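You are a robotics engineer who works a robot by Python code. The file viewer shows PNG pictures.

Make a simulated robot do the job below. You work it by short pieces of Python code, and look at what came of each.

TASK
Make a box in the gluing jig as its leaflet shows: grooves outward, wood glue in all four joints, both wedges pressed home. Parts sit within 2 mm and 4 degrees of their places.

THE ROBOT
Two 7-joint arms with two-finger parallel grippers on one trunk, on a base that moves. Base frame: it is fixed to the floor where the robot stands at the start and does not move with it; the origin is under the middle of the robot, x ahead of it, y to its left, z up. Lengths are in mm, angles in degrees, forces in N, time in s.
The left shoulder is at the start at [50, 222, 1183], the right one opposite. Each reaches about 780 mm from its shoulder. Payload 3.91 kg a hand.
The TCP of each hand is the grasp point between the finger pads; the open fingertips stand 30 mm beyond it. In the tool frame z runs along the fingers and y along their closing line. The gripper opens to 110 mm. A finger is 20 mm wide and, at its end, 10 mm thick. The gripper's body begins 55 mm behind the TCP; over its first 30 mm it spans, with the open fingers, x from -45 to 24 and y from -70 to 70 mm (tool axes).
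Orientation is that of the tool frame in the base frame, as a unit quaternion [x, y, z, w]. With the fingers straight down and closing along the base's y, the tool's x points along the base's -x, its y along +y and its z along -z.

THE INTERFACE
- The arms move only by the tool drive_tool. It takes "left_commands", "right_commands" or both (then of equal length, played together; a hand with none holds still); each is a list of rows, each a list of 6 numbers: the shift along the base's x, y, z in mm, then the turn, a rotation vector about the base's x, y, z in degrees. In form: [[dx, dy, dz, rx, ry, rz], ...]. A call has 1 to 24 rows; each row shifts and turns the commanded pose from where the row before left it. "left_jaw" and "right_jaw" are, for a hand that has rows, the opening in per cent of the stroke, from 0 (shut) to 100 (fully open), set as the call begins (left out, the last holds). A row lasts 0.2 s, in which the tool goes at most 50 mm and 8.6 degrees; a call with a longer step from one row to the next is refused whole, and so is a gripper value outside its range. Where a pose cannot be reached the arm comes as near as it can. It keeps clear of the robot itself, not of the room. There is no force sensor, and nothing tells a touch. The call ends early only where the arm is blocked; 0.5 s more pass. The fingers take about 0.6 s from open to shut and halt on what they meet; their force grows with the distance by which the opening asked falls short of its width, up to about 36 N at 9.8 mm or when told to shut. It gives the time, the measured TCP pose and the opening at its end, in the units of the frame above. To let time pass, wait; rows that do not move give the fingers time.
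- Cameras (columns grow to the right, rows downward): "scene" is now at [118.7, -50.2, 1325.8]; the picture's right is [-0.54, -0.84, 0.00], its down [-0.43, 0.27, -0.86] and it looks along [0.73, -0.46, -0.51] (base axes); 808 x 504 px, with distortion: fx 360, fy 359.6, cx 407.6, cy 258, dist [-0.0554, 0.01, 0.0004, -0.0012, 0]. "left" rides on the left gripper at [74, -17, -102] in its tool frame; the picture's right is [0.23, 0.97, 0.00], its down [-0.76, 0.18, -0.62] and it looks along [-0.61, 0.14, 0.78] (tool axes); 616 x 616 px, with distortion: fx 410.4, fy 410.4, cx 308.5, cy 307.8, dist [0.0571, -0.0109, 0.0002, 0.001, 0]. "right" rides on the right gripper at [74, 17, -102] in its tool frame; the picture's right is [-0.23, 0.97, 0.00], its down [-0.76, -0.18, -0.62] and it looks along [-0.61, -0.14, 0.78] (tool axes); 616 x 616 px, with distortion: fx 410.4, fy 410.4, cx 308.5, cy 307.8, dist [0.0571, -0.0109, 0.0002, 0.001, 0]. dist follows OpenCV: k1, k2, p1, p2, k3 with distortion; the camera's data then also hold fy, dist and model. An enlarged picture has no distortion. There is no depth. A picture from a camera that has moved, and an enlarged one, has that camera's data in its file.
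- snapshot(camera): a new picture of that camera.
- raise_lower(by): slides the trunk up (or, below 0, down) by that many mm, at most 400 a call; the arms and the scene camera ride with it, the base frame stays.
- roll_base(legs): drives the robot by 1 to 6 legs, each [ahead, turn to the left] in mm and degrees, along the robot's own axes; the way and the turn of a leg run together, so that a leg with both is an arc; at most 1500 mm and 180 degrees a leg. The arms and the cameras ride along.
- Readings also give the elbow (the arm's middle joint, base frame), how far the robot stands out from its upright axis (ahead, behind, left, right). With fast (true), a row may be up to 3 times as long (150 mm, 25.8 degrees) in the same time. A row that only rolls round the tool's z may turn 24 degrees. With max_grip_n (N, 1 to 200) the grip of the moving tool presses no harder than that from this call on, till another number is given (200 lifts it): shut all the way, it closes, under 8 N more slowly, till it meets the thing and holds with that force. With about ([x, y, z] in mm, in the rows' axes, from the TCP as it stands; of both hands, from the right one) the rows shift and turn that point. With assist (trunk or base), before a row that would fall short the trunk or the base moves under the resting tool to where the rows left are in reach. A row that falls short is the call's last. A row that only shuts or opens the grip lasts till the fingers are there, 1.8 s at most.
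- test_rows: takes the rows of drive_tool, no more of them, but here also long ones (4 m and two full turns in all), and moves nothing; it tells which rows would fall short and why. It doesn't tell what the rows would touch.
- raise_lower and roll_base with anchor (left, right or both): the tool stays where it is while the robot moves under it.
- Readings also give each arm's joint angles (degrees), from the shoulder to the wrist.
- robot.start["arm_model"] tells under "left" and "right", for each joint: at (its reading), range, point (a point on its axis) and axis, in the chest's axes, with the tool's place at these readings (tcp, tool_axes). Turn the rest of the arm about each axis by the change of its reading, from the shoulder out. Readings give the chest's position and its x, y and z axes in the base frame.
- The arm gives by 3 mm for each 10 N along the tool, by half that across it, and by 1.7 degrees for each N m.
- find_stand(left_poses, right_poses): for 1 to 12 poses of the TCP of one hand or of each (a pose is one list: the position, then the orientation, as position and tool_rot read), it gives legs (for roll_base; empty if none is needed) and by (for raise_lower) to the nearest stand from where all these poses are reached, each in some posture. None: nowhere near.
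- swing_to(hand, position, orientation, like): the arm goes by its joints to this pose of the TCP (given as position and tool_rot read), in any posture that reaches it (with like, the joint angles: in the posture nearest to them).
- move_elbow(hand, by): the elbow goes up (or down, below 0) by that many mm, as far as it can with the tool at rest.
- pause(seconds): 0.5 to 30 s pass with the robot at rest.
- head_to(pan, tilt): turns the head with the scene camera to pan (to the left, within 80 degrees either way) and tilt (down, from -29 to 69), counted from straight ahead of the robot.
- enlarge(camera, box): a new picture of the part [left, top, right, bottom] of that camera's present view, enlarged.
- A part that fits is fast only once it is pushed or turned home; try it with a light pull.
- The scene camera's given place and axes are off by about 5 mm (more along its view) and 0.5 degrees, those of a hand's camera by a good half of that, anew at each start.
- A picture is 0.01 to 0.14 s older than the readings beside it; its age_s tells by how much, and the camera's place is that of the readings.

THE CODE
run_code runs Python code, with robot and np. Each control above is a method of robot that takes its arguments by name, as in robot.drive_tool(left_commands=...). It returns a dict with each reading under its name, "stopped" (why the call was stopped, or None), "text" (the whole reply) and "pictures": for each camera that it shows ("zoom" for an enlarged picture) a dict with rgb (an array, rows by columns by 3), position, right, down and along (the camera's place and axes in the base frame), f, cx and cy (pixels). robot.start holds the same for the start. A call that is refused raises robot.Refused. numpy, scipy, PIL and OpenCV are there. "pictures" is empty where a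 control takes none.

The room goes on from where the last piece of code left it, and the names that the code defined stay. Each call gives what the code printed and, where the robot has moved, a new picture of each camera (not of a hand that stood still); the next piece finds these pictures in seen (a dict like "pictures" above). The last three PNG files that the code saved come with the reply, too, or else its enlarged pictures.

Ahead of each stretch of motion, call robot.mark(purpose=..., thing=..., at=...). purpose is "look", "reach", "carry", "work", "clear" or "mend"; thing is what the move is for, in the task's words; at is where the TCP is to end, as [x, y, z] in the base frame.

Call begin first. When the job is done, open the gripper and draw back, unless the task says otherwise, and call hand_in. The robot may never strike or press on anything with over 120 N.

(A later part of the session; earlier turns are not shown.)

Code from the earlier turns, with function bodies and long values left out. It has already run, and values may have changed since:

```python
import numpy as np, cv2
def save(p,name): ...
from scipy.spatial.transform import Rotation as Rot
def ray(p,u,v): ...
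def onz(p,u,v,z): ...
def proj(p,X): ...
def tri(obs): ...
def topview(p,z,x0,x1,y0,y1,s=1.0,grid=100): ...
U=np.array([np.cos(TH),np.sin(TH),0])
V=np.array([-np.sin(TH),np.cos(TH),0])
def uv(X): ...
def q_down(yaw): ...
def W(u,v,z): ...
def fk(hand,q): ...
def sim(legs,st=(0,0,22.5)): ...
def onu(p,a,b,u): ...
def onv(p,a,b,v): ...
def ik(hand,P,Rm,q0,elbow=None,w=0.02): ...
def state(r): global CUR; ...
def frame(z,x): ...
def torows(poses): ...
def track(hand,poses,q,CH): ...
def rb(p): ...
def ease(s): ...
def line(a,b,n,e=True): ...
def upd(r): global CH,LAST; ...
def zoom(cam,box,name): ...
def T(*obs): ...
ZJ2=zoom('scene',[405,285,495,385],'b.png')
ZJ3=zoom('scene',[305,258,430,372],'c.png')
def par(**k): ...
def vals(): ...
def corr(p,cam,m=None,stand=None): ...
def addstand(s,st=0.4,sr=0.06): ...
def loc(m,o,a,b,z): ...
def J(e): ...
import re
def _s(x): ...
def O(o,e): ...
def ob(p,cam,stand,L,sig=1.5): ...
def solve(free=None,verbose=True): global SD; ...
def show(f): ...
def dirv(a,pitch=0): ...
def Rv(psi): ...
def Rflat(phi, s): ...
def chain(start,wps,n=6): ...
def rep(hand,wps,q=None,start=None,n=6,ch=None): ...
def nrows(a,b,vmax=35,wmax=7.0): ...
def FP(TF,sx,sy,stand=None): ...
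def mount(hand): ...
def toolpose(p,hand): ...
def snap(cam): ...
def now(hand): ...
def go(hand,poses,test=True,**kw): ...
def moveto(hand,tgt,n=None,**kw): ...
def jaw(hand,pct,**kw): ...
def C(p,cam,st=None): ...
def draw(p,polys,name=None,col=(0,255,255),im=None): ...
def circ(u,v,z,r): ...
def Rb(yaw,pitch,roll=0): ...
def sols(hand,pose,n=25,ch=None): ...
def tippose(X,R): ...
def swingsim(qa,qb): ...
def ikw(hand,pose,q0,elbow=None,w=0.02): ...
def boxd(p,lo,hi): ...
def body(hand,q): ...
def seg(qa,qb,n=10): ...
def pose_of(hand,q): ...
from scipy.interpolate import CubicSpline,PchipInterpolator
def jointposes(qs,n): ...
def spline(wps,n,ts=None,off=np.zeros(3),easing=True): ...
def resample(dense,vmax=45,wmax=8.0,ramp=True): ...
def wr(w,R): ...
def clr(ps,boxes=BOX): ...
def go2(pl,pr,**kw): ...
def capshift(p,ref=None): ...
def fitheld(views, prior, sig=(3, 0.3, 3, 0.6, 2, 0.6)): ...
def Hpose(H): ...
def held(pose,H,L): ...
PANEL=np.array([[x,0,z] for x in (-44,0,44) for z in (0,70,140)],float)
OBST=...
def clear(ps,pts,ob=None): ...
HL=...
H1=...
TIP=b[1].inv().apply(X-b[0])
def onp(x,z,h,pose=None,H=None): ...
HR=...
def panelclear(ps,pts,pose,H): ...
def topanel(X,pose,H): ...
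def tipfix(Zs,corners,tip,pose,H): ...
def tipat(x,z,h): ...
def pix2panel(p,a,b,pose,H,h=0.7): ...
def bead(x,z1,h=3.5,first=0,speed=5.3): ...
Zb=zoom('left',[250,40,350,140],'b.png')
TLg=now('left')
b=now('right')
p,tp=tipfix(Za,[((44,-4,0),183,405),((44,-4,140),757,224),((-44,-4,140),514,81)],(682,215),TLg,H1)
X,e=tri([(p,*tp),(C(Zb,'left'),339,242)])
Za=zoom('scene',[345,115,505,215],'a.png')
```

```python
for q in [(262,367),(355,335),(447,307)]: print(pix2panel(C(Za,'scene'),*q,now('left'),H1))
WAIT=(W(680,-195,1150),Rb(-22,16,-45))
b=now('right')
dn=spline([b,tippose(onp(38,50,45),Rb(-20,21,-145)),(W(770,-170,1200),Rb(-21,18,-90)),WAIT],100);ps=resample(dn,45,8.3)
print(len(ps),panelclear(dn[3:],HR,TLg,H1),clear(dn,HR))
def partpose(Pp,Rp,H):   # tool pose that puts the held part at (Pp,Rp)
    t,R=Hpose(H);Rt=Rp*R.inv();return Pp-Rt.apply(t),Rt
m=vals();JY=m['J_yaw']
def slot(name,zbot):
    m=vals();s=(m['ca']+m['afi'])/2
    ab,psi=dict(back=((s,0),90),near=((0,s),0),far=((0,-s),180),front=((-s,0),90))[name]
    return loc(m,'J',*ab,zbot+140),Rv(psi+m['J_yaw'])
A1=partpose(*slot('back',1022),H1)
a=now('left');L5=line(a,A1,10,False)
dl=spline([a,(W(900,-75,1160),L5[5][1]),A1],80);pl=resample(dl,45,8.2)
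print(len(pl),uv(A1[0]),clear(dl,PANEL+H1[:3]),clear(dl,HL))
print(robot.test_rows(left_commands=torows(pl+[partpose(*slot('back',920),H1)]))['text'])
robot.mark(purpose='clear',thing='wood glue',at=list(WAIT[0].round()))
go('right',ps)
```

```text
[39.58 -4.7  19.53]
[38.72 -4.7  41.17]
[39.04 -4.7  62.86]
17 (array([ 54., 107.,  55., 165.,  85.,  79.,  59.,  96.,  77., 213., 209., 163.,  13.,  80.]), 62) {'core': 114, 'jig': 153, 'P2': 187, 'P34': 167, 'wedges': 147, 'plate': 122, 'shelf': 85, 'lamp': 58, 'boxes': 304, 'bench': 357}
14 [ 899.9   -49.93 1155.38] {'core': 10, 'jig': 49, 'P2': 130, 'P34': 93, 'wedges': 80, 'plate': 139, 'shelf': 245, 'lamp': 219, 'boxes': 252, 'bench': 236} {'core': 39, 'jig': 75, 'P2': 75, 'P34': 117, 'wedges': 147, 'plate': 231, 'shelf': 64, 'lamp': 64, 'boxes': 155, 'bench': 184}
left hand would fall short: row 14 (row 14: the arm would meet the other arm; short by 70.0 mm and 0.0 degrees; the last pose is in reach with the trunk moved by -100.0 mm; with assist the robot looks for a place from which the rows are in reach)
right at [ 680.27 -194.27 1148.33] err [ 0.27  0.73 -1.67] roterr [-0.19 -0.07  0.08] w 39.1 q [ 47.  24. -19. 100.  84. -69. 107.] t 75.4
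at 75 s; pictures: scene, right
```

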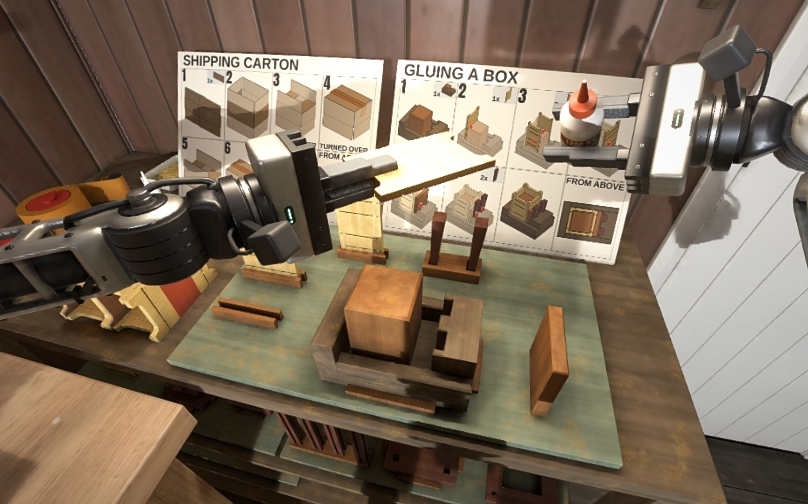

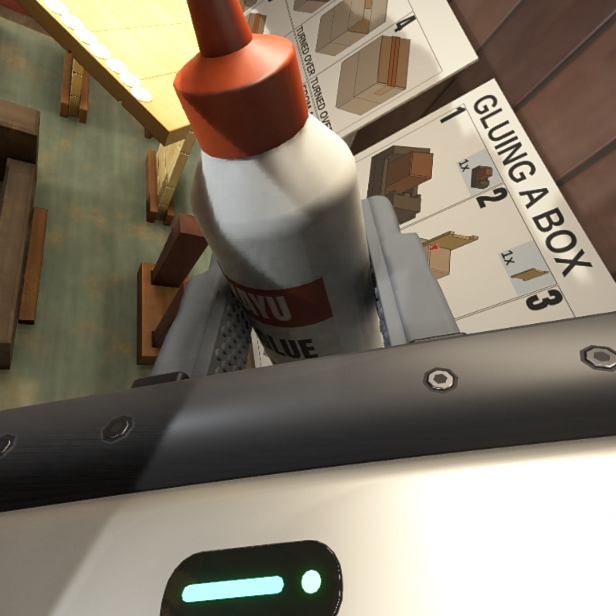

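```python
a=now('left');L5=line(a,A1,10,False)
dl=spline([a,(W(905,-75,1162),L5[5][1]),A1],80);pl=resample(dl,45,8.2)
t=robot.test_rows(left_commands=torows(pl+[partpose(*slot('back',920),H1)]))['text'];print(t)
print([clear([x],PANEL+H1[:3])['core'] for x in pl])
if 'every row' in t:
    robot.mark(purpose='carry',thing='wide panel for the back',at=list(partpose(*slot('back',920),H1)[0].round()))
    go('left',pl)
    Za=zoom('left',[190,0,430,240],'a.png');Zb=zoom('scene',[305,130,455,330],'b.png')
```

```text
every row is in reach
[106, 110, 109, 108, 95, 78, 61, 45, 33, 25, 18, 13, 11, 11]
left at [ 898.55  -50.05 1155.88] err [-1.35 -0.12  0.51] roterr [ 0.09  0.14 -0.31] w 7.2 q [122.  41. -96. 108. 117. -96.  68.] t 78.7
at 79 s; pictures: scene, left, a.png, b.png
```

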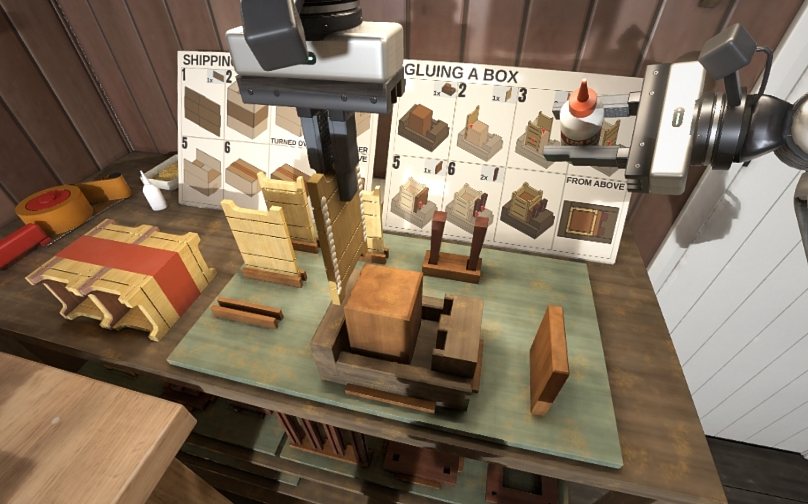

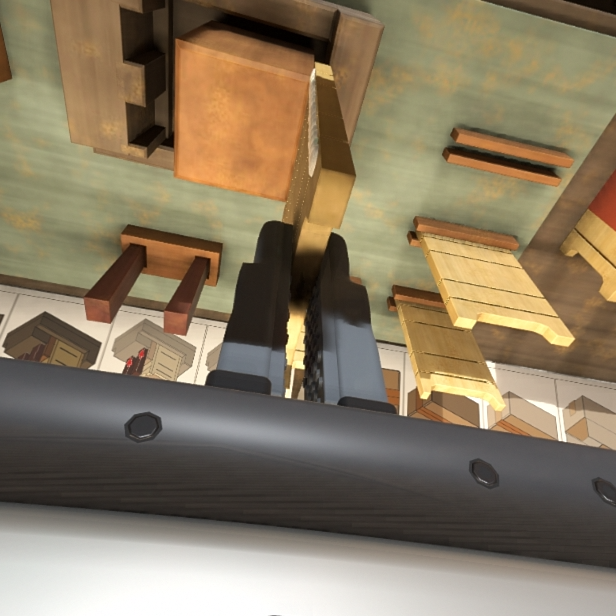

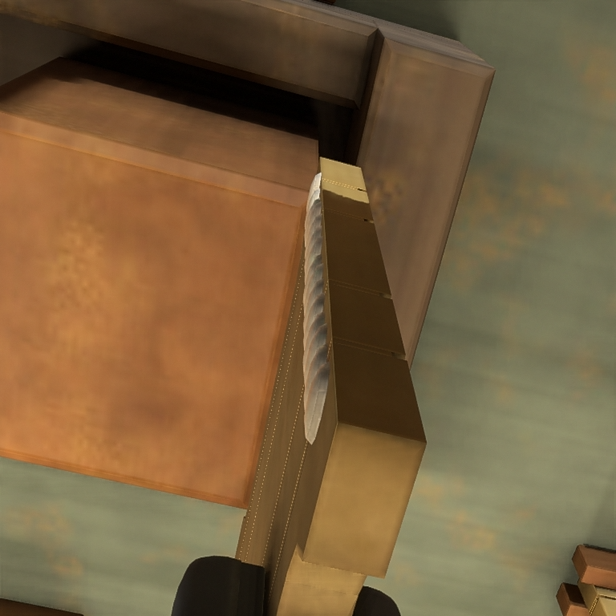

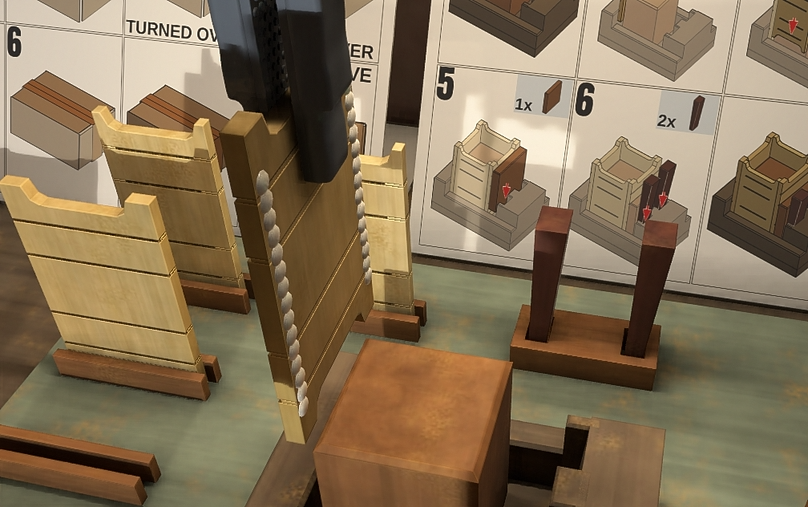

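```python
S11=dict(seen)
ZI1=zoom('left',[280,0,390,110],'a.png');ZI2=zoom('left',[60,0,300,210],'b.png');ZI3=zoom('left',[400,290,590,425],'c.png')
```

```text
at 79 s; pictures: a.png, b.png, c.png
```

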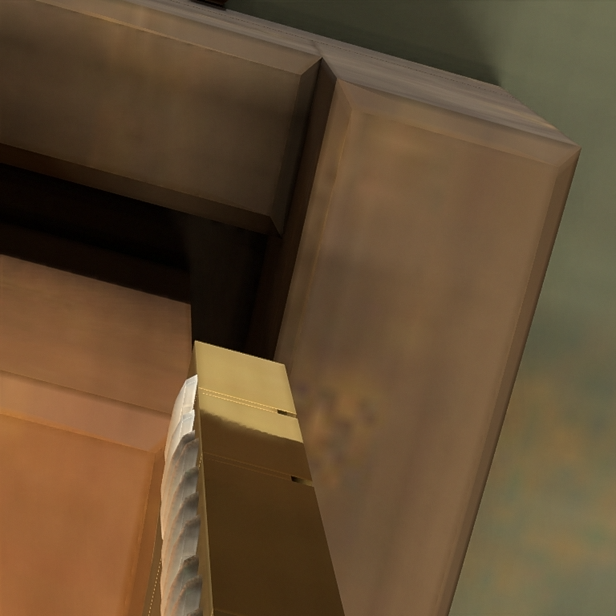

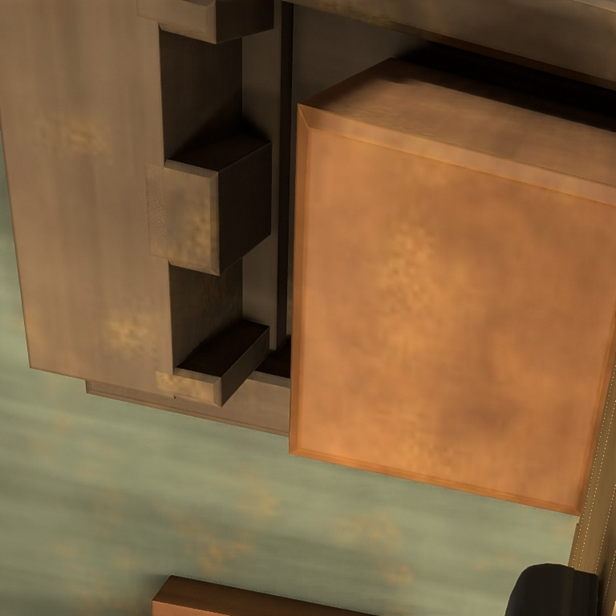

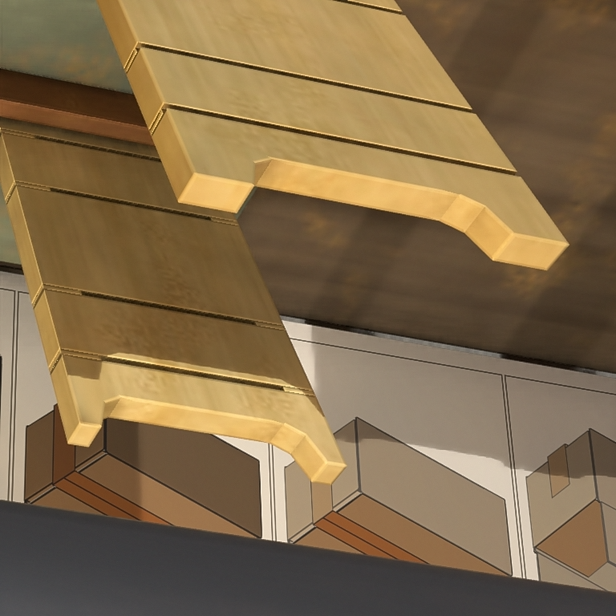

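```python
addstand('l11')
par(bri=(44.5,2),zr=(948,10),at=(-68,6),bt=(10,5),bo=(36,5),asl=(-82,8),ztt=(970,3))
ob(ZI1,'left','l11',[('J:af,bf,zf',581,147),('J:afi,bf,zf',338,78),('J:afi,bri,zr',281,237),('J:afi,bf,zr',322,55),('J:ca-ch,cb-ch,zc+ch',153,452)],2.5)
ob(ZI2,'left','l11',[('J:-ca,cb,zc',298,104),('J:-ca,-cb,zc',289,453),('J:-ca+ch,cb-ch,zc+ch',310,128),('J:ab,-bb,zb',29,368),('J:-ca,cb,zfl',391,57),('J:at,bt,ztt',218,170),('J:at,-bt,ztt',219,276),('J:at,-bo,ztt',221,376),('J:at,-bb,ztt',222,406),('J:at,bo,ztt',217,44),('J:asl,bo,zb',160,25),('J:asl,bt,zb',164,160),('J:asl,-bt,zb',169,262),('J:asl,-bo,zb',174,369)])
ob(ZJ2,'scene','s7',[('J:at,bt,ztt',339,226),('J:at,bb,ztt',314,351),('J:at,-bo,ztt',372,68),('J:asl,bt,zb',390,235),('J:asl,-bo,zb',419,76)],2.5)
ob(ZJ3,'scene','s7',[('J:afi,bf,zr',264,469)],2.5)
ob(ZI3,'left','l11',[('P2:-ww,ht,zt',194,174),('P2:-ww,-ht,zt',178,202),('P2:ww,ht,zt',569,243),('P2:ww,-ht,zt',547,270),('P3:-wn,ht,zt',79,424),('P3:-wn,-ht,zt',67,443),('P3:wn,ht,zt',347,465),('P3:wn,-ht,zt',332,484)])
solve();show(lambda n:not re.match(r'[slr]\d',n) or n.startswith('l11'))
TP=toolpose(ZI1,'left')
H1=fitheld([(C(ZI1,'left'),TP,[((44,-4,140),195,340),((44,4,140),285,363)],2),(C(Za,'left'),TP,[((44,-4,0),337,422),((44,4,0),427,442)],1.5)],H1,sig=(1,0.3,0.7,0.6,1,0.5))
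def injig(X):
    m=vals();d=uv(X)-[m['J_u'],m['J_v'],0];y=np.radians(m['J_yaw']);return np.array([d[0]*np.cos(y)+d[1]*np.sin(y),-d[0]*np.sin(y)+d[1]*np.cos(y),d[2]])
def standpose(pose,s):
    m=vals();return pose[0]+np.array([m[s+'x'],m[s+'y'],m[s+'z']]),Rot.from_rotvec(np.radians([m[s+'a'],m[s+'b'],m[s+'c']]))*pose[1]
for L in ([44,0,140],[-44,0,140],[44,0,0],[-44,0,0]): print(L,injig(held(TP,H1,L)),injig(held(standpose(TP,'l11'),H1,L)))
```

```text
cost 77.62735134469179 443
[('J:ca-ch,-cb+ch,zc+ch', 'scene', array([3.54, 0.21])), ('P1:ww,-ht,zt', 'scene', array([-12.65,   8.57])), ('J:ab,bb,zb', 'right', array([ 4.33, -2.03])), ('J:-ca,cb,zfl', 'left', array([-6.16,  2.41])), ('J:asl,bo,zb', 'left', array([-0.78,  3.56]))]
scenet0=-1.43±1.05; scener0=-0.42±0.12; scenet1=3.98±0.95; scener1=0.49±0.11; scenet2=3.01±0.90; scener2=0.33±0.08; leftt0=2.52±0.33; leftr0=-0.06±0.11; leftt1=-2.95±0.43; leftr1=0.10±0.11; leftt2=2.73±0.65; leftr2=-0.02±0.08; rightt0=0.39±0.48; rightr0=0.26±0.14; rightt1=3.67±0.55; rightr1=0.13±0.16; rightt2=-0.26±0.93; rightr2=0.01±0.14; J_u=860.70±0.39; J_v=-50.43±0.40; J_yaw=0.22±0.11; ca=35.42±0.14; cb=35.55±0.15; zc=1008.83±0.60; af=69.74±0.26; afi=44.09±0.22; bf=61.88±0.23; zf=970.04±0.70; ab=-110.05±0.31; bb=44.49±0.21; zb=971.67±0.64; zm=894.35±0.74; zfl=919.36±0.87; ch=3.06±0.14; P1_u=1070.20±0.37; P1_v=-54.86±0.34; P1_yaw=0.49±0.18; P2_u=1070.78±0.40; P2_v=-134.79±0.46; P2_yaw=0.42±0.16; P3_u=1070.99±0.54; P3_v=-214.77±0.70; P3_yaw=0.30±0.40; P4_u=950.90±0.56; P4_v=-214.95±0.89; P4_yaw=0.48±0.75; ww=44.07±0.15; wn=36.05±0.20; ht=3.99±0.06; zt=1034.10±0.60; zs=1023.04±0.63; sw=22.57±0.13; PL_u=670.40±0.62; PL_v=-46.34±0.52; PL_yaw=-0.02±0.27; plt=8.07±0.17; plw=43.88±0.22; plz=986.65±0.64; fx=9.80±0.11; fo=1.00±0.19; fz=30.43±0.45; B_u=661.12±0.68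; B_v=-207.29±0.56; B_yaw=-0.00±0.01; bz=1031.12±0.60; W1_u=766.84±0.54; W1_v=-216.34±0.58; W1_yaw=0.47±0.74; W2_u=827.04±0.53; W2_v=-216.24±0.62; W2_yaw=0.84±0.88; wa=9.35±0.15; wb=12.05±0.15; wz=997.94±0.62; w1t=0.07±0.17; w2t=-0.07±0.17; l11x=-0.17±0.34; l11y=0.25±0.33; l11z=0.69±0.42; l11a=-0.01±0.05; l11b=0.04±0.06; l11c=0.05±0.06; bri=44.41±0.33; zr=939.99±1.31; at=-62.48±0.25; bt=11.45±0.20; bo=36.57±0.22; asl=-73.97±0.27; ztt=970.15±0.74
held [-0.25  0.1  -6.73 -0.09  0.08 -0.4 ] sd [0.22 0.23 0.64 0.07 0.07 0.31] res [ 0.1 -0.1 -0.1  0.1  0.5 -0.  -0.5  0. ]
[44, 0, 140] [  37.72   43.75 1022.53] [  37.36   43.85 1023.19]
[-44, 0, 140] [  37.71  -44.25 1022.69] [  37.42  -44.15 1023.4 ]
[44, 0, 0] [  37.97   44.01 1162.53] [  37.69   44.18 1163.19]
[-44, 0, 0] [  37.96  -43.99 1162.69] [  37.75  -43.82 1163.4 ]
at 79 s; pictures: none, as the robot has not moved
```

```python
def report(H,w=44):
    TP=now('left');print([injig(held(TP,H,L)).round(1).tolist() for L in ([w,0,140],[-w,0,140],[0,0,0])])
a=now('left');off=np.array([0.25,0,0])[0]*U
T1=partpose(*slot('back',1015),H1);T2=partpose(*slot('back',950),H1)
T1=(T1[0]+off,T1[1]);T2=(T2[0]+off,T2[1])
go('left',[a,T1]+line(T1,T2,6,False)[1:]);report(H1)
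Za=zoom('left',[260,0,400,140],'a.png')
```

```text
left at [ 900.37  -49.82 1083.87] err [-0.23  0.22  0.59] roterr [-0.04 -0.16  0.06] w 7.2 q [ 114.   43. -100.  115.  108.  -89.   70.] t 80.5
[[40.1, 44.1, 950.6], [40.2, -43.9, 950.6], [39.8, 0.2, 1090.6]]
at 81 s; pictures: scene, left, a.png
```

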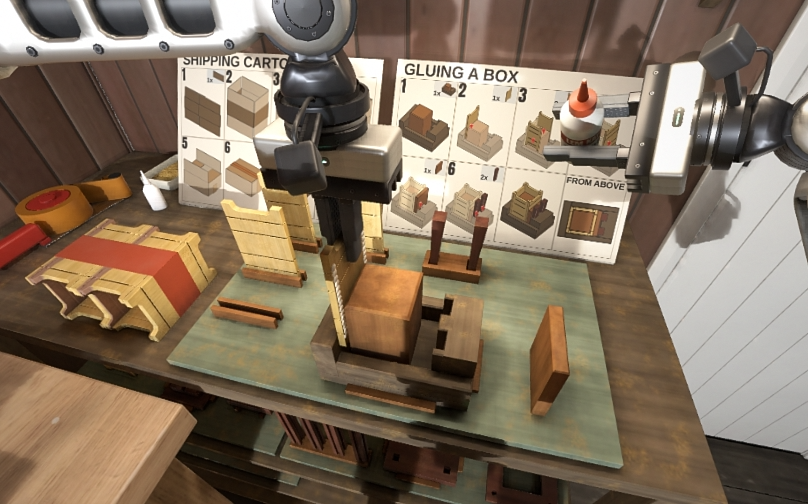

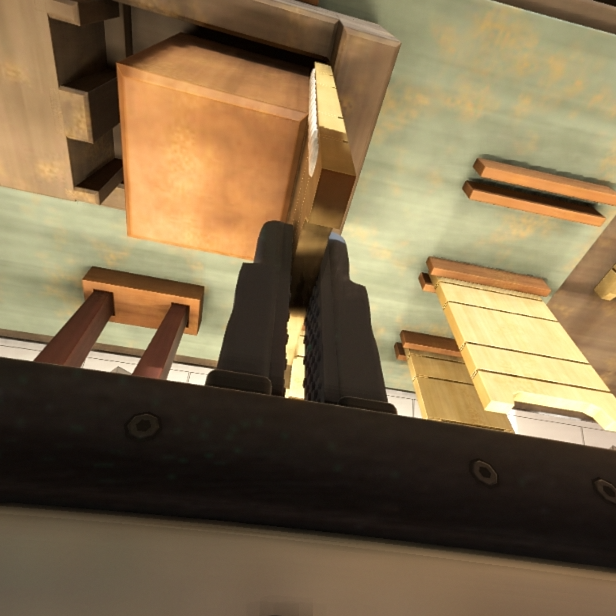

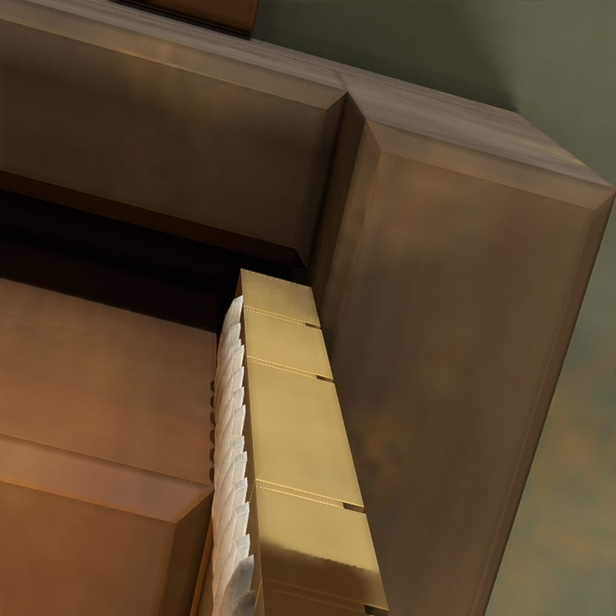

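```python
a=now('left');T3=partpose(*slot('back',918.5),H1)
T3=(a[0]*[1,1,0]+[0,0,T3[0][2]]-0.1*V,a[1])
go('left',line(a,T3,5));report(H1)
Za=zoom('left',[260,0,400,140],'a.png')
```

```text
left at [ 899.62  -50.8  1051.44] err [-0.75 -0.88 -0.33] roterr [-0.02 -0.16 -0.09] w 7.2 q [ 112.   43. -103.  116.  105.  -85.   71.] t 81.9
[[39.8, 43.1, 918.1], [39.8, -44.9, 918.2], [39.0, -0.7, 1058.2]]
at 82 s; pictures: scene, left, a.png
```

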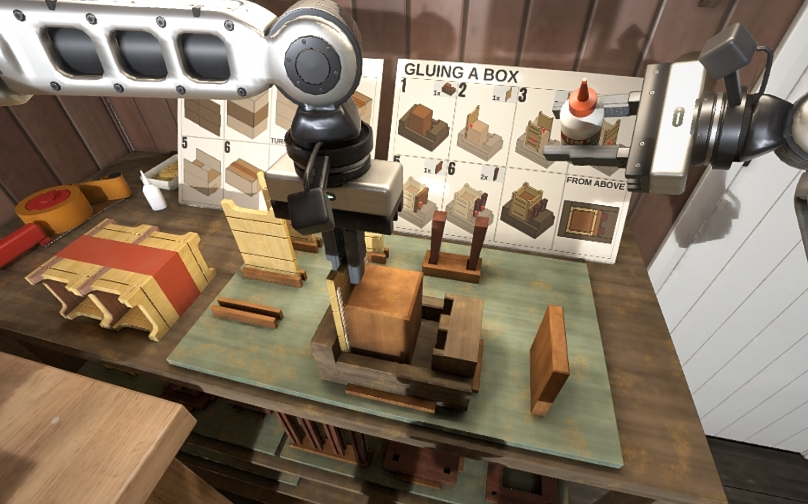

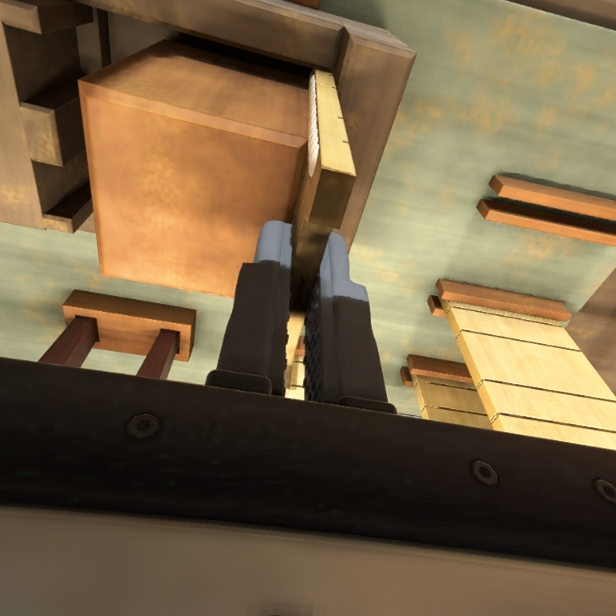

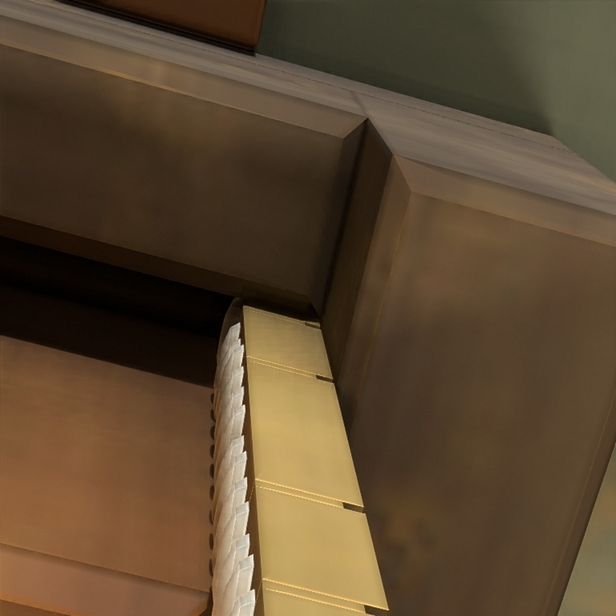

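```python
m=vals()
robot.mark(purpose='clear',thing='wide panel for the back',at=list((now('left')[0]+[0,0,55]).round()))
jaw('left',32)
a=now('left');tgt=(W(m['P4_u'],m['P4_v'],1080),Rv(180.4))
L5=line(a,tgt,10,False)
dl=spline([a,(a[0]+[0,0,50],a[1]),(W(915,-100,1118),L5[4][1]),tgt],80);pl=resample(dl,45,8.3)
OBST['back']=([896,-95,890],[905,-6,1060]);OBST.pop('P1',None)
HF=np.array([[sx*10,sy*y,z] for sx in (-1,1) for sy in (-1,1) for y in (17,30) for z in (30,0)],float)
print(len(pl),clear(dl,HF),clear(dl,HL))
print([uv(p[0]).round().tolist() for p in pl[:6]],[round(np.degrees((p[1]*a[1].inv()).magnitude()),1) for p in pl[:6]])
```

```text
left width 35.2 None t 82.5
15 {'core': 9, 'jig': 48, 'P2': 77, 'P34': 19, 'wedges': 109, 'plate': 194, 'shelf': 299, 'lamp': 272, 'boxes': 199, 'bench': 227, 'back': 12} {'core': 10, 'jig': 48, 'P2': 98, 'P34': 15, 'wedges': 124, 'plate': 191, 'shelf': 69, 'lamp': 46, 'boxes': 208, 'bench': 254, 'back': 0}
[[900.0, -51.0, 1051.0], [900.0, -51.0, 1072.0], [900.0, -53.0, 1107.0], [904.0, -63.0, 1113.0], [907.0, -74.0, 1116.0], [910.0, -85.0, 1117.0]] [np.float64(0.0), np.float64(0.1), np.float64(2.3), np.float64(10.0), np.float64(17.7), np.float64(25.3)]
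at 83 s; pictures: scene, left
```

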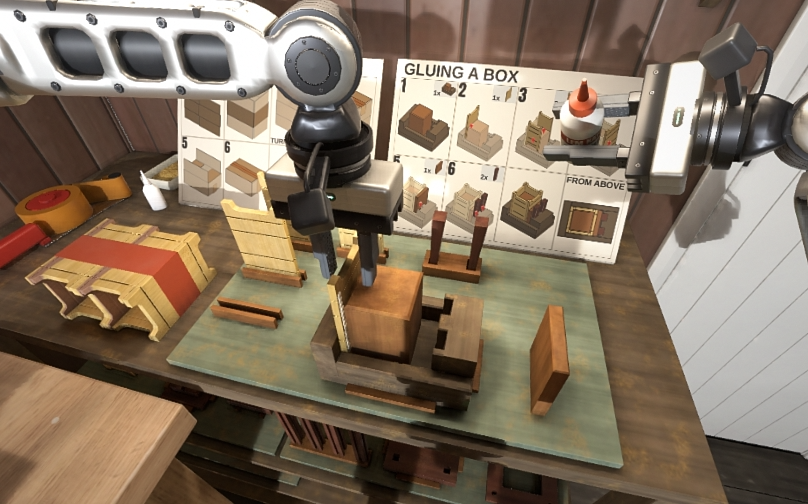

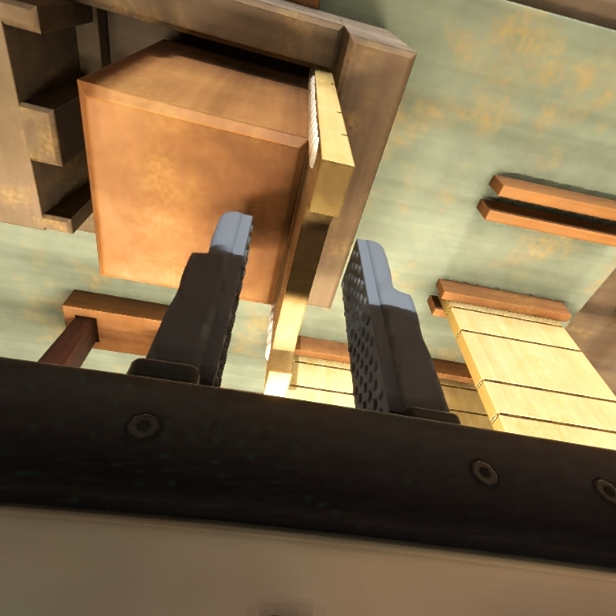

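```python
ZK1=zoom('left',[270,120,390,240],'a.png');ZK2=zoom('scene',[315,235,395,355],'b.png')
robot.mark(purpose='reach',thing='narrow panel for the far side',at=list(W(m['P4_u'],m['P4_v'],1026).round()))
go('left',pl)
ZK3=zoom('left',[205,85,405,345],'c.png')
```

```text
left at [ 952.98 -214.39 1080.66] err [2.08 0.56 0.66] roterr [ 0.16 -0.24  0.18] w 35.2 q [ 111.   30. -110.   71.  110.  -88.  128.] t 85.7
at 86 s; pictures: scene, left, a.png, b.png, c.png
```

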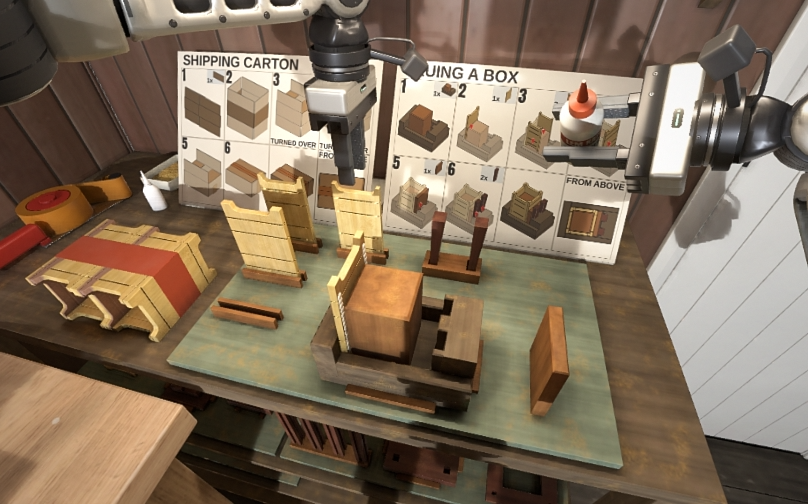

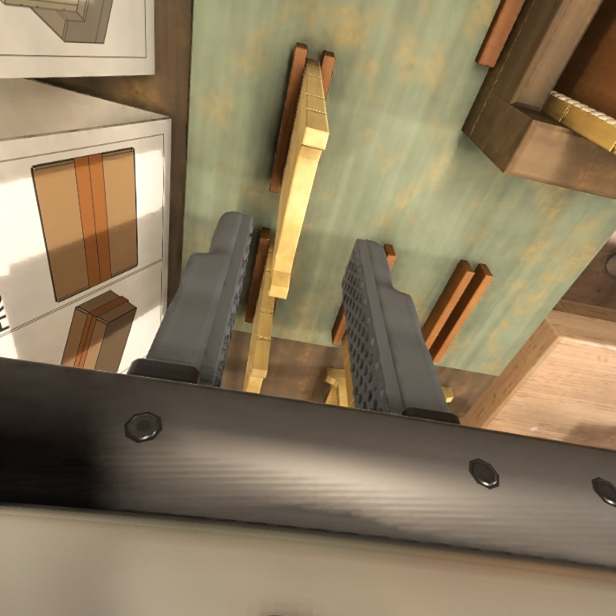

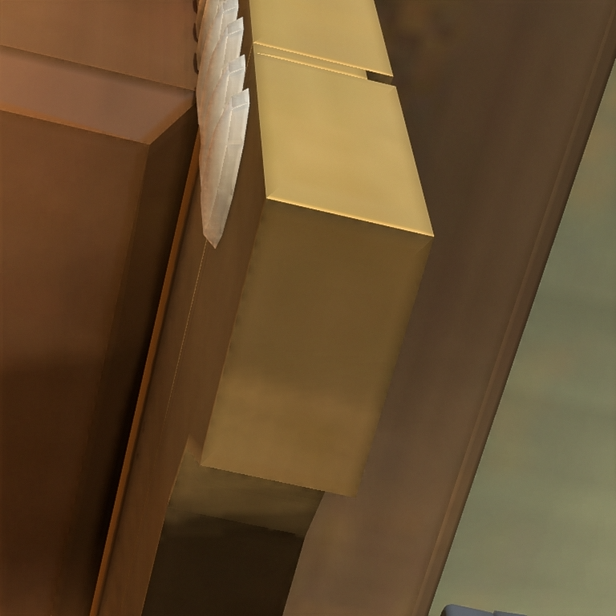

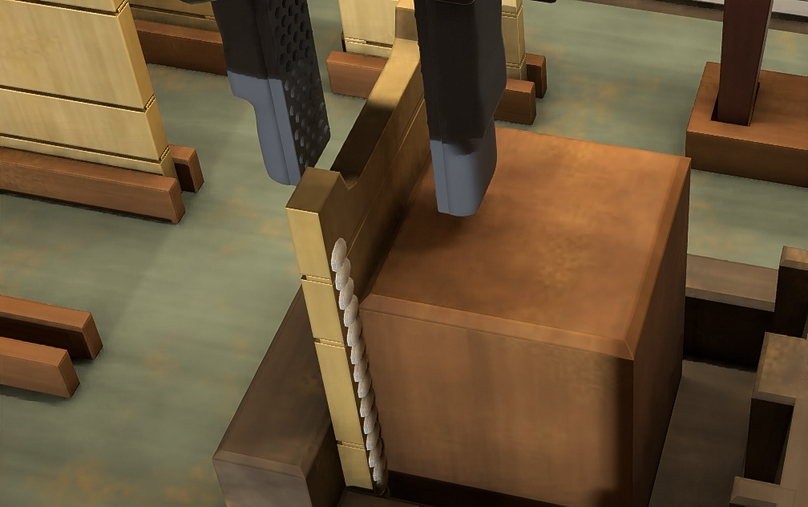

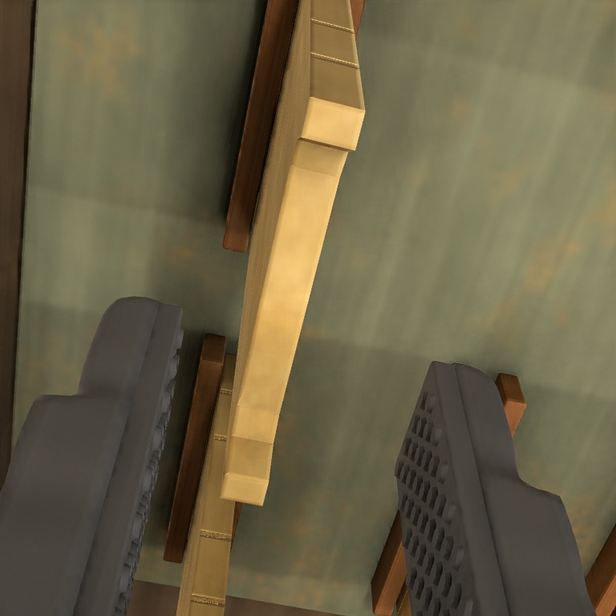

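```python
def jz(p,a,b,z): return injig(onz(p,a,b,z))
def jb(p,a,b,bb):
    o,d=ray(p,a,b);o2=injig(o);d2=injig(o+d)-o2;return o2+d2*(bb-o2[1])/d2[1]
X,e=tri([(C(ZK1,'left'),266,198),(C(ZK2,'scene'),318,212)]);print(injig(X),e)
X,e=tri([(C(ZK1,'left'),435,237),(C(ZK2,'scene'),285,207)]);print(injig(X),e)
print(jb(C(ZK1,'left'),266,198,44),jb(C(ZK1,'left'),435,237,44),'core',jz(C(ZK1,'left'),149,144,m['zc']+m['ch']),jb(C(ZK2,'scene'),318,212,44))
p=C(ZK3,'left');Q=np.array([uv(onz(p,*q,m['zt'])) for q in [(310,96),(366,110),(220,498),(263,506)]]);print(Q,Q.mean(0))
```

```text
[  35.63   43.31 1051.71] [0.37 0.37]
[  43.85   43.03 1051.03] [0.35 0.35]
[  35.02   44.   1054.51] [  42.86   44.   1054.56] core [  31.7    31.76 1011.9 ] [  35.66   44.   1052.24]
[[ 915.84 -221.18 1034.1 ]
 [ 915.79 -213.12 1034.1 ]
 [ 987.92 -220.78 1034.1 ]
 [ 987.87 -212.72 1034.1 ]] [ 951.85 -216.95 1034.1 ]
at 86 s; pictures: none, as the robot has not moved
```

```python
ZFL=912.3
tgt=(W(951.7,-216.7,1030),Rv(180.3))
moveto('left',tgt,4)
jaw('left',0)
TG=now('left');print(uv(TG[0]))
ZG=zoom('left',[270,40,390,260],'a.png')
```

```text
left at [ 950.6  -215.51 1030.86] err [-1.1   1.19  0.86] roterr [-0.06  0.17  0.24] w 35.2 q [ 107.   31. -112.   72.  108.  -82.  128.] t 86.8
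left width 6.8 None t 87.3
[ 950.63 -215.55 1030.77]
at 87 s; pictures: scene, left, a.png
```

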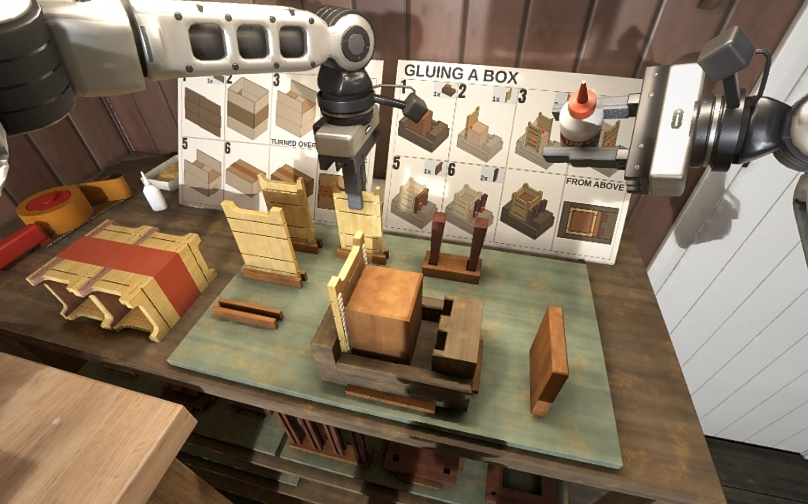

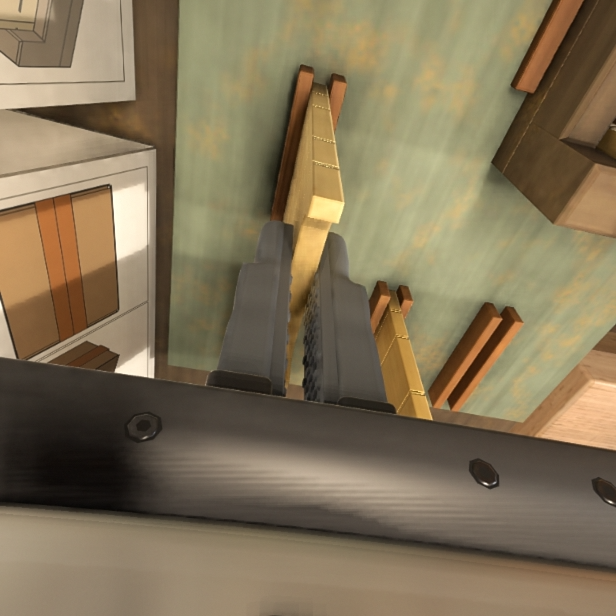

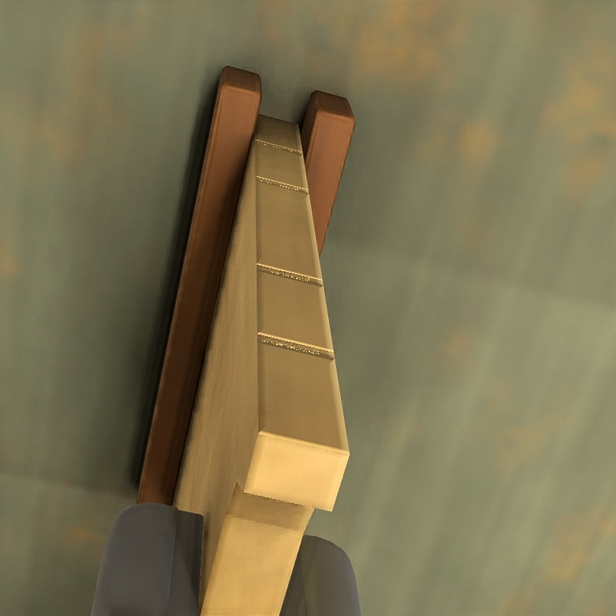

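```python
H2=fitheld([(C(ZG,'left'),toolpose(ZG,'left'),[((36,-4,0),258,431),((36,4,0),350,453),((36,-4,140),259,113),((36,4,140),299,123)],1.5)],np.array([-0.6,0,TG[0][2]-1034.1,0,0,0]),sig=(3,0.3,1,0.6,2,0.6))
def side(name,zbot,da):
    P,R=slot(name,zbot);return P+da*dirv(vals()['J_yaw']),R
# far: grooves (+y of the tool) must face -v, which is psi=0
A2=partpose(loc(vals(),'J',-6,-39.9,1160),Rv(0.2),H2)
print(A2[1].apply([0,1,0])@V)
a=now('left')
def yawpath(pts,psis,n=120):
    d=[max(np.linalg.norm(q-p)/45,abs(s2-s1)/8.3,1e-3) for p,q,s1,s2 in zip(pts[:-1],pts[1:],psis[:-1],psis[1:])]
    ts=np.concatenate([[0],np.cumsum(d)]);ts/=ts[-1];cp=PchipInterpolator(ts,np.array(pts));cs=PchipInterpolator(ts,psis)
    return [(cp(s),Rv(float(cs(s)))) for s in np.linspace(0,1,n+1)]
def fixends(dn,a,b):
    r0=(dn[0][1].inv()*a[1]).as_rotvec();r1=(dn[-1][1].inv()*b[1]).as_rotvec();n=len(dn)-1
    return [(p,R*Rot.from_rotvec(r0*(1-i/n)+r1*i/n)) for i,(p,R) in enumerate(dn)]
dl=fixends(yawpath([a[0],a[0]+[0,0,28],W(925,-190,1150),W(862,-135,1160),A2[0]],[180.3,180.3,110,25,0.2]),a,A2)
pl=resample(dl,45,8.45)
NP=np.array([[x,y,z] for x in (-36,-18,0,18,36) for y in (-4,4) for z in (0,35,70,105,140)],float)
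OBST['P34']=([1034,-219,890],[1107,-210,1035]);OBST['back']=([896.3,-95,890],[905,-6,1053])
print(len(pl),clear(dl,NP+H2[:3]),clear(dl,HL))
t=robot.test_rows(left_commands=torows(pl[::2]+[pl[-1],(A2[0]-[0,0,108],A2[1])]))['text'];print(t)
```

```text
held [-0.46 -0.11 -3.25 -0.47 -0.19 -0.15] sd [0.35 0.23 0.87 0.09 0.11 0.38] res [ 0.5  0.5 -0.3 -0.5 -1.2 -0.5  1.1  0.5]
-0.99996603628313
25 {'core': 8, 'jig': 47, 'P2': 82, 'P34': 47, 'wedges': 34, 'plate': 144, 'shelf': 254, 'lamp': 227, 'boxes': 163, 'bench': 277, 'back': 5} {'core': 100, 'jig': 108, 'P2': 60, 'P34': 83, 'wedges': 114, 'plate': 224, 'shelf': 27, 'lamp': 0, 'boxes': 182, 'bench': 296, 'back': 64}
every row is in reach
at 87 s; pictures: scene
```

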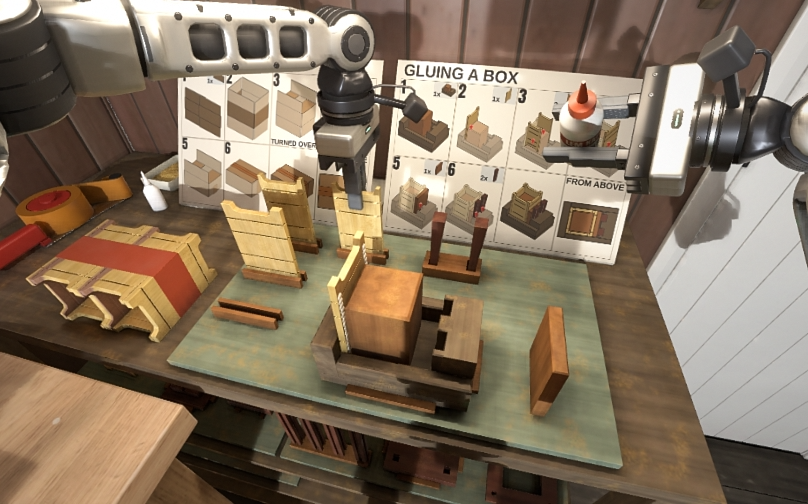

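```python
A2=partpose(loc(vals(),'J',-6,-42.5,953+140),Rv(0.2),H2*[1,0,1,0,1,0])
dl=fixends(yawpath([a[0],a[0]+[0,0,25],W(935,-185,1088),W(895,-165,1092),W(857,-135,1092),A2[0]],[180.3,180.3,125,50,2,0.2]),a,A2)
pl=resample(dl,40,8.45)
OBST['jig']=([750,-113,890],[931,13,943]);OBST['fence']=([904,-113,890],[931,13,973]);OBST['block']=([750,-95,890],[799,-5,973])
c=clear(dl,NP+H2[:3]);print(len(pl),c,clear(dl,HL))
t=robot.test_rows(left_commands=torows(pl[::2]+[pl[-1],(A2[0]-[0,0,42],A2[1])]))['text'];print(t)
if 'every row' in t and min(c.values())>=2:
    robot.mark(purpose='carry',thing='narrow panel for the far side',at=list(partpose(loc(vals(),'J',0,-39.9,ZFL+140),Rv(0.2),H2)[0].round()))
    go('left',pl)
    ZG=zoom('left',[230,20,410,260],'a.png');ZGs=zoom('scene',[330,200,450,330],'b.png')
```

```text
25 {'core': 3, 'jig': 10, 'P2': 82, 'P34': 47, 'wedges': 27, 'plate': 141, 'shelf': 322, 'lamp': 295, 'boxes': 163, 'bench': 259, 'back': 5, 'fence': 13, 'block': 20} {'core': 48, 'jig': 117, 'P2': 60, 'P34': 83, 'wedges': 87, 'plate': 191, 'shelf': 95, 'lamp': 68, 'boxes': 182, 'bench': 296, 'back': 41, 'fence': 99, 'block': 103}
every row is in reach
left at [ 855.48  -92.37 1087.97] err [ 0.14  0.58 -1.77] roterr [ 0.07  0.03 -0.09] w 6.8 q [107.  32. -94. 101. 106. -93. -21.] t 92.6
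at 93 s; pictures: scene, left, a.png, b.png
```

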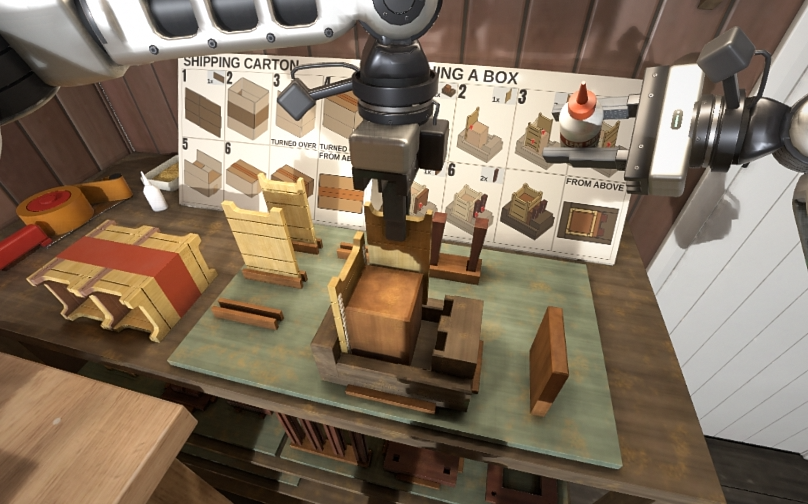

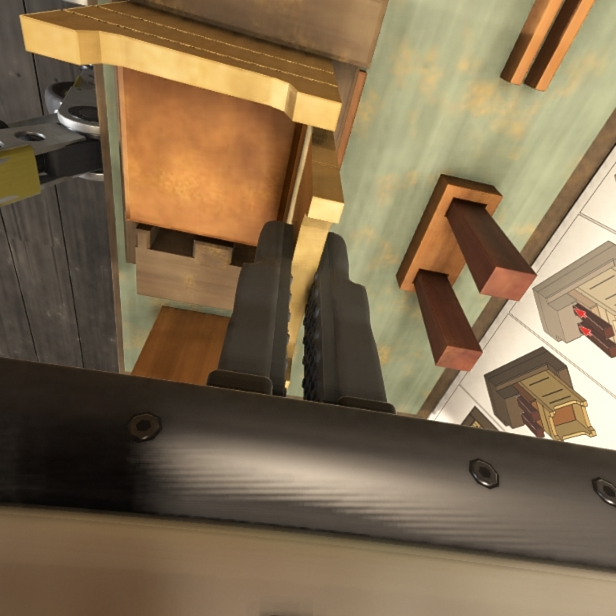

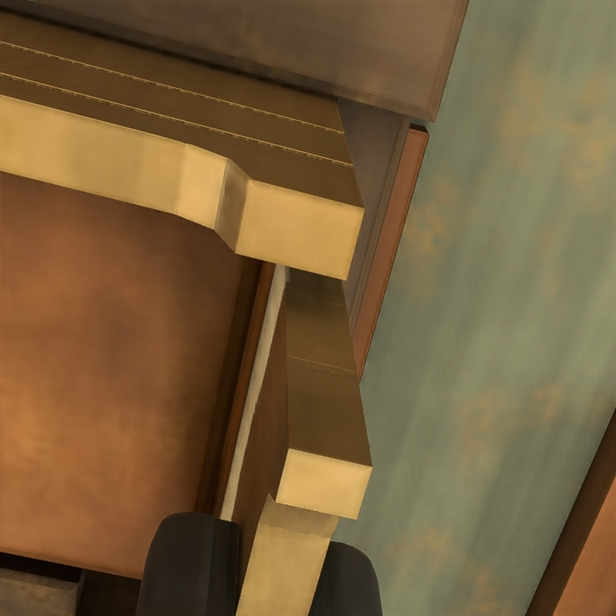

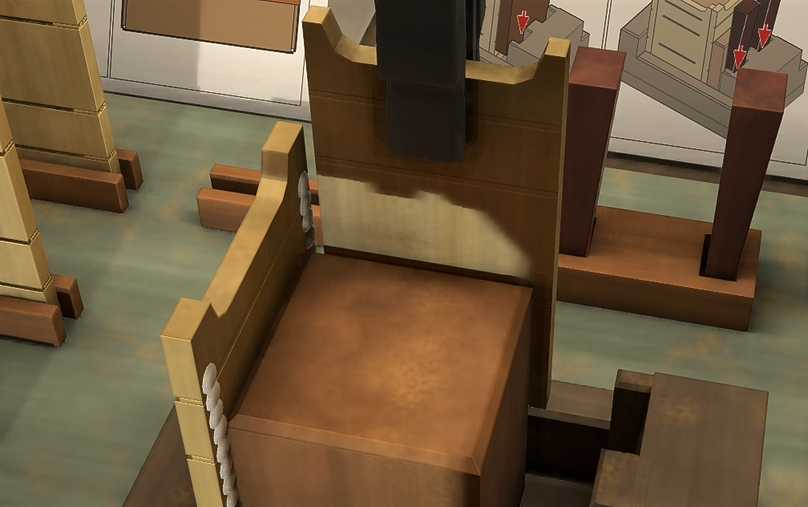

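```python
TP=toolpose(ZG,'left');p=C(ZG,'left')
H2=fitheld([(p,TP,[((36,-4,0),288,448),((36,4,0),373,467)],1.5),
 (C(ZGs,'scene'),TP,[((36,-4,0),302,22),((-36,-4,0),566,56),((-36,-4,140),547,408)],3)],H2*[1,0,1,0,1,0],sig=(0.5,0.3,0.7,0.4,0.3,0.4))
report(H2,36)
print('back corners',jz(p,346,281,ZFL+140),jz(p,364,208,ZFL+140),'fence',jz(p,438,122,m['zf']))
S=C(snap('left'),'left');print('core',jz(S,125,221,m['zc']),'back near',jz(S,21,13,ZFL+140),jz(S,25,50,ZFL+140))
```

```text
held [-0.36 -0.09 -3.95 -0.12 -0.25 -0.29] sd [0.18 0.19 0.41 0.32 0.23 0.29] res [ 0.5  0.3 -0.2 -0.1 -0.2  0.6 -0.   0.9 -0.1  0.4]
[[30.0, -41.8, 951.9], [-42.0, -42.1, 952.0], [-5.8, -41.8, 1091.9]]
back corners [  35.48  -43.76 1052.3 ] [  43.58  -43.66 1052.3 ] fence [ 43.9  -62.41 970.04]
core [ -36.44   35.82 1008.83] back near [  43.95   42.81 1052.3 ] [  35.58   43.51 1052.3 ]
at 93 s; pictures: none, as the robot has not moved
```

```python
def jigtarget(a,b,zbot,psi,H): return partpose(loc(vals(),'J',a,b,zbot+140),Rv(psi+vals()['J_yaw']),H)
a=now('left')
T1=jigtarget(-5.5,-39.7,949,0,H2);T2=jigtarget(-5.5,-39.7,ZFL+1.5,0,H2)
go('left',[a,T1]+line(T1,T2,5)[1:]);report(H2,36)
ZG=zoom('left',[230,100,410,280],'a.png');ZGs=zoom('scene',[330,215,450,345],'b.png')
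```

```text
left at [ 856.66  -91.29 1050.66] err [ 0.93 -1.05  0.82] roterr [ 0.16  0.28 -0.2 ] w 6.8 q [105.  33. -97. 104. 102. -88. -20.] t 94.3
[[30.8, -40.5, 914.4], [-41.2, -40.3, 914.8], [-4.6, -40.8, 1054.6]]
at 94 s; pictures: scene, left, a.png, b.png
```

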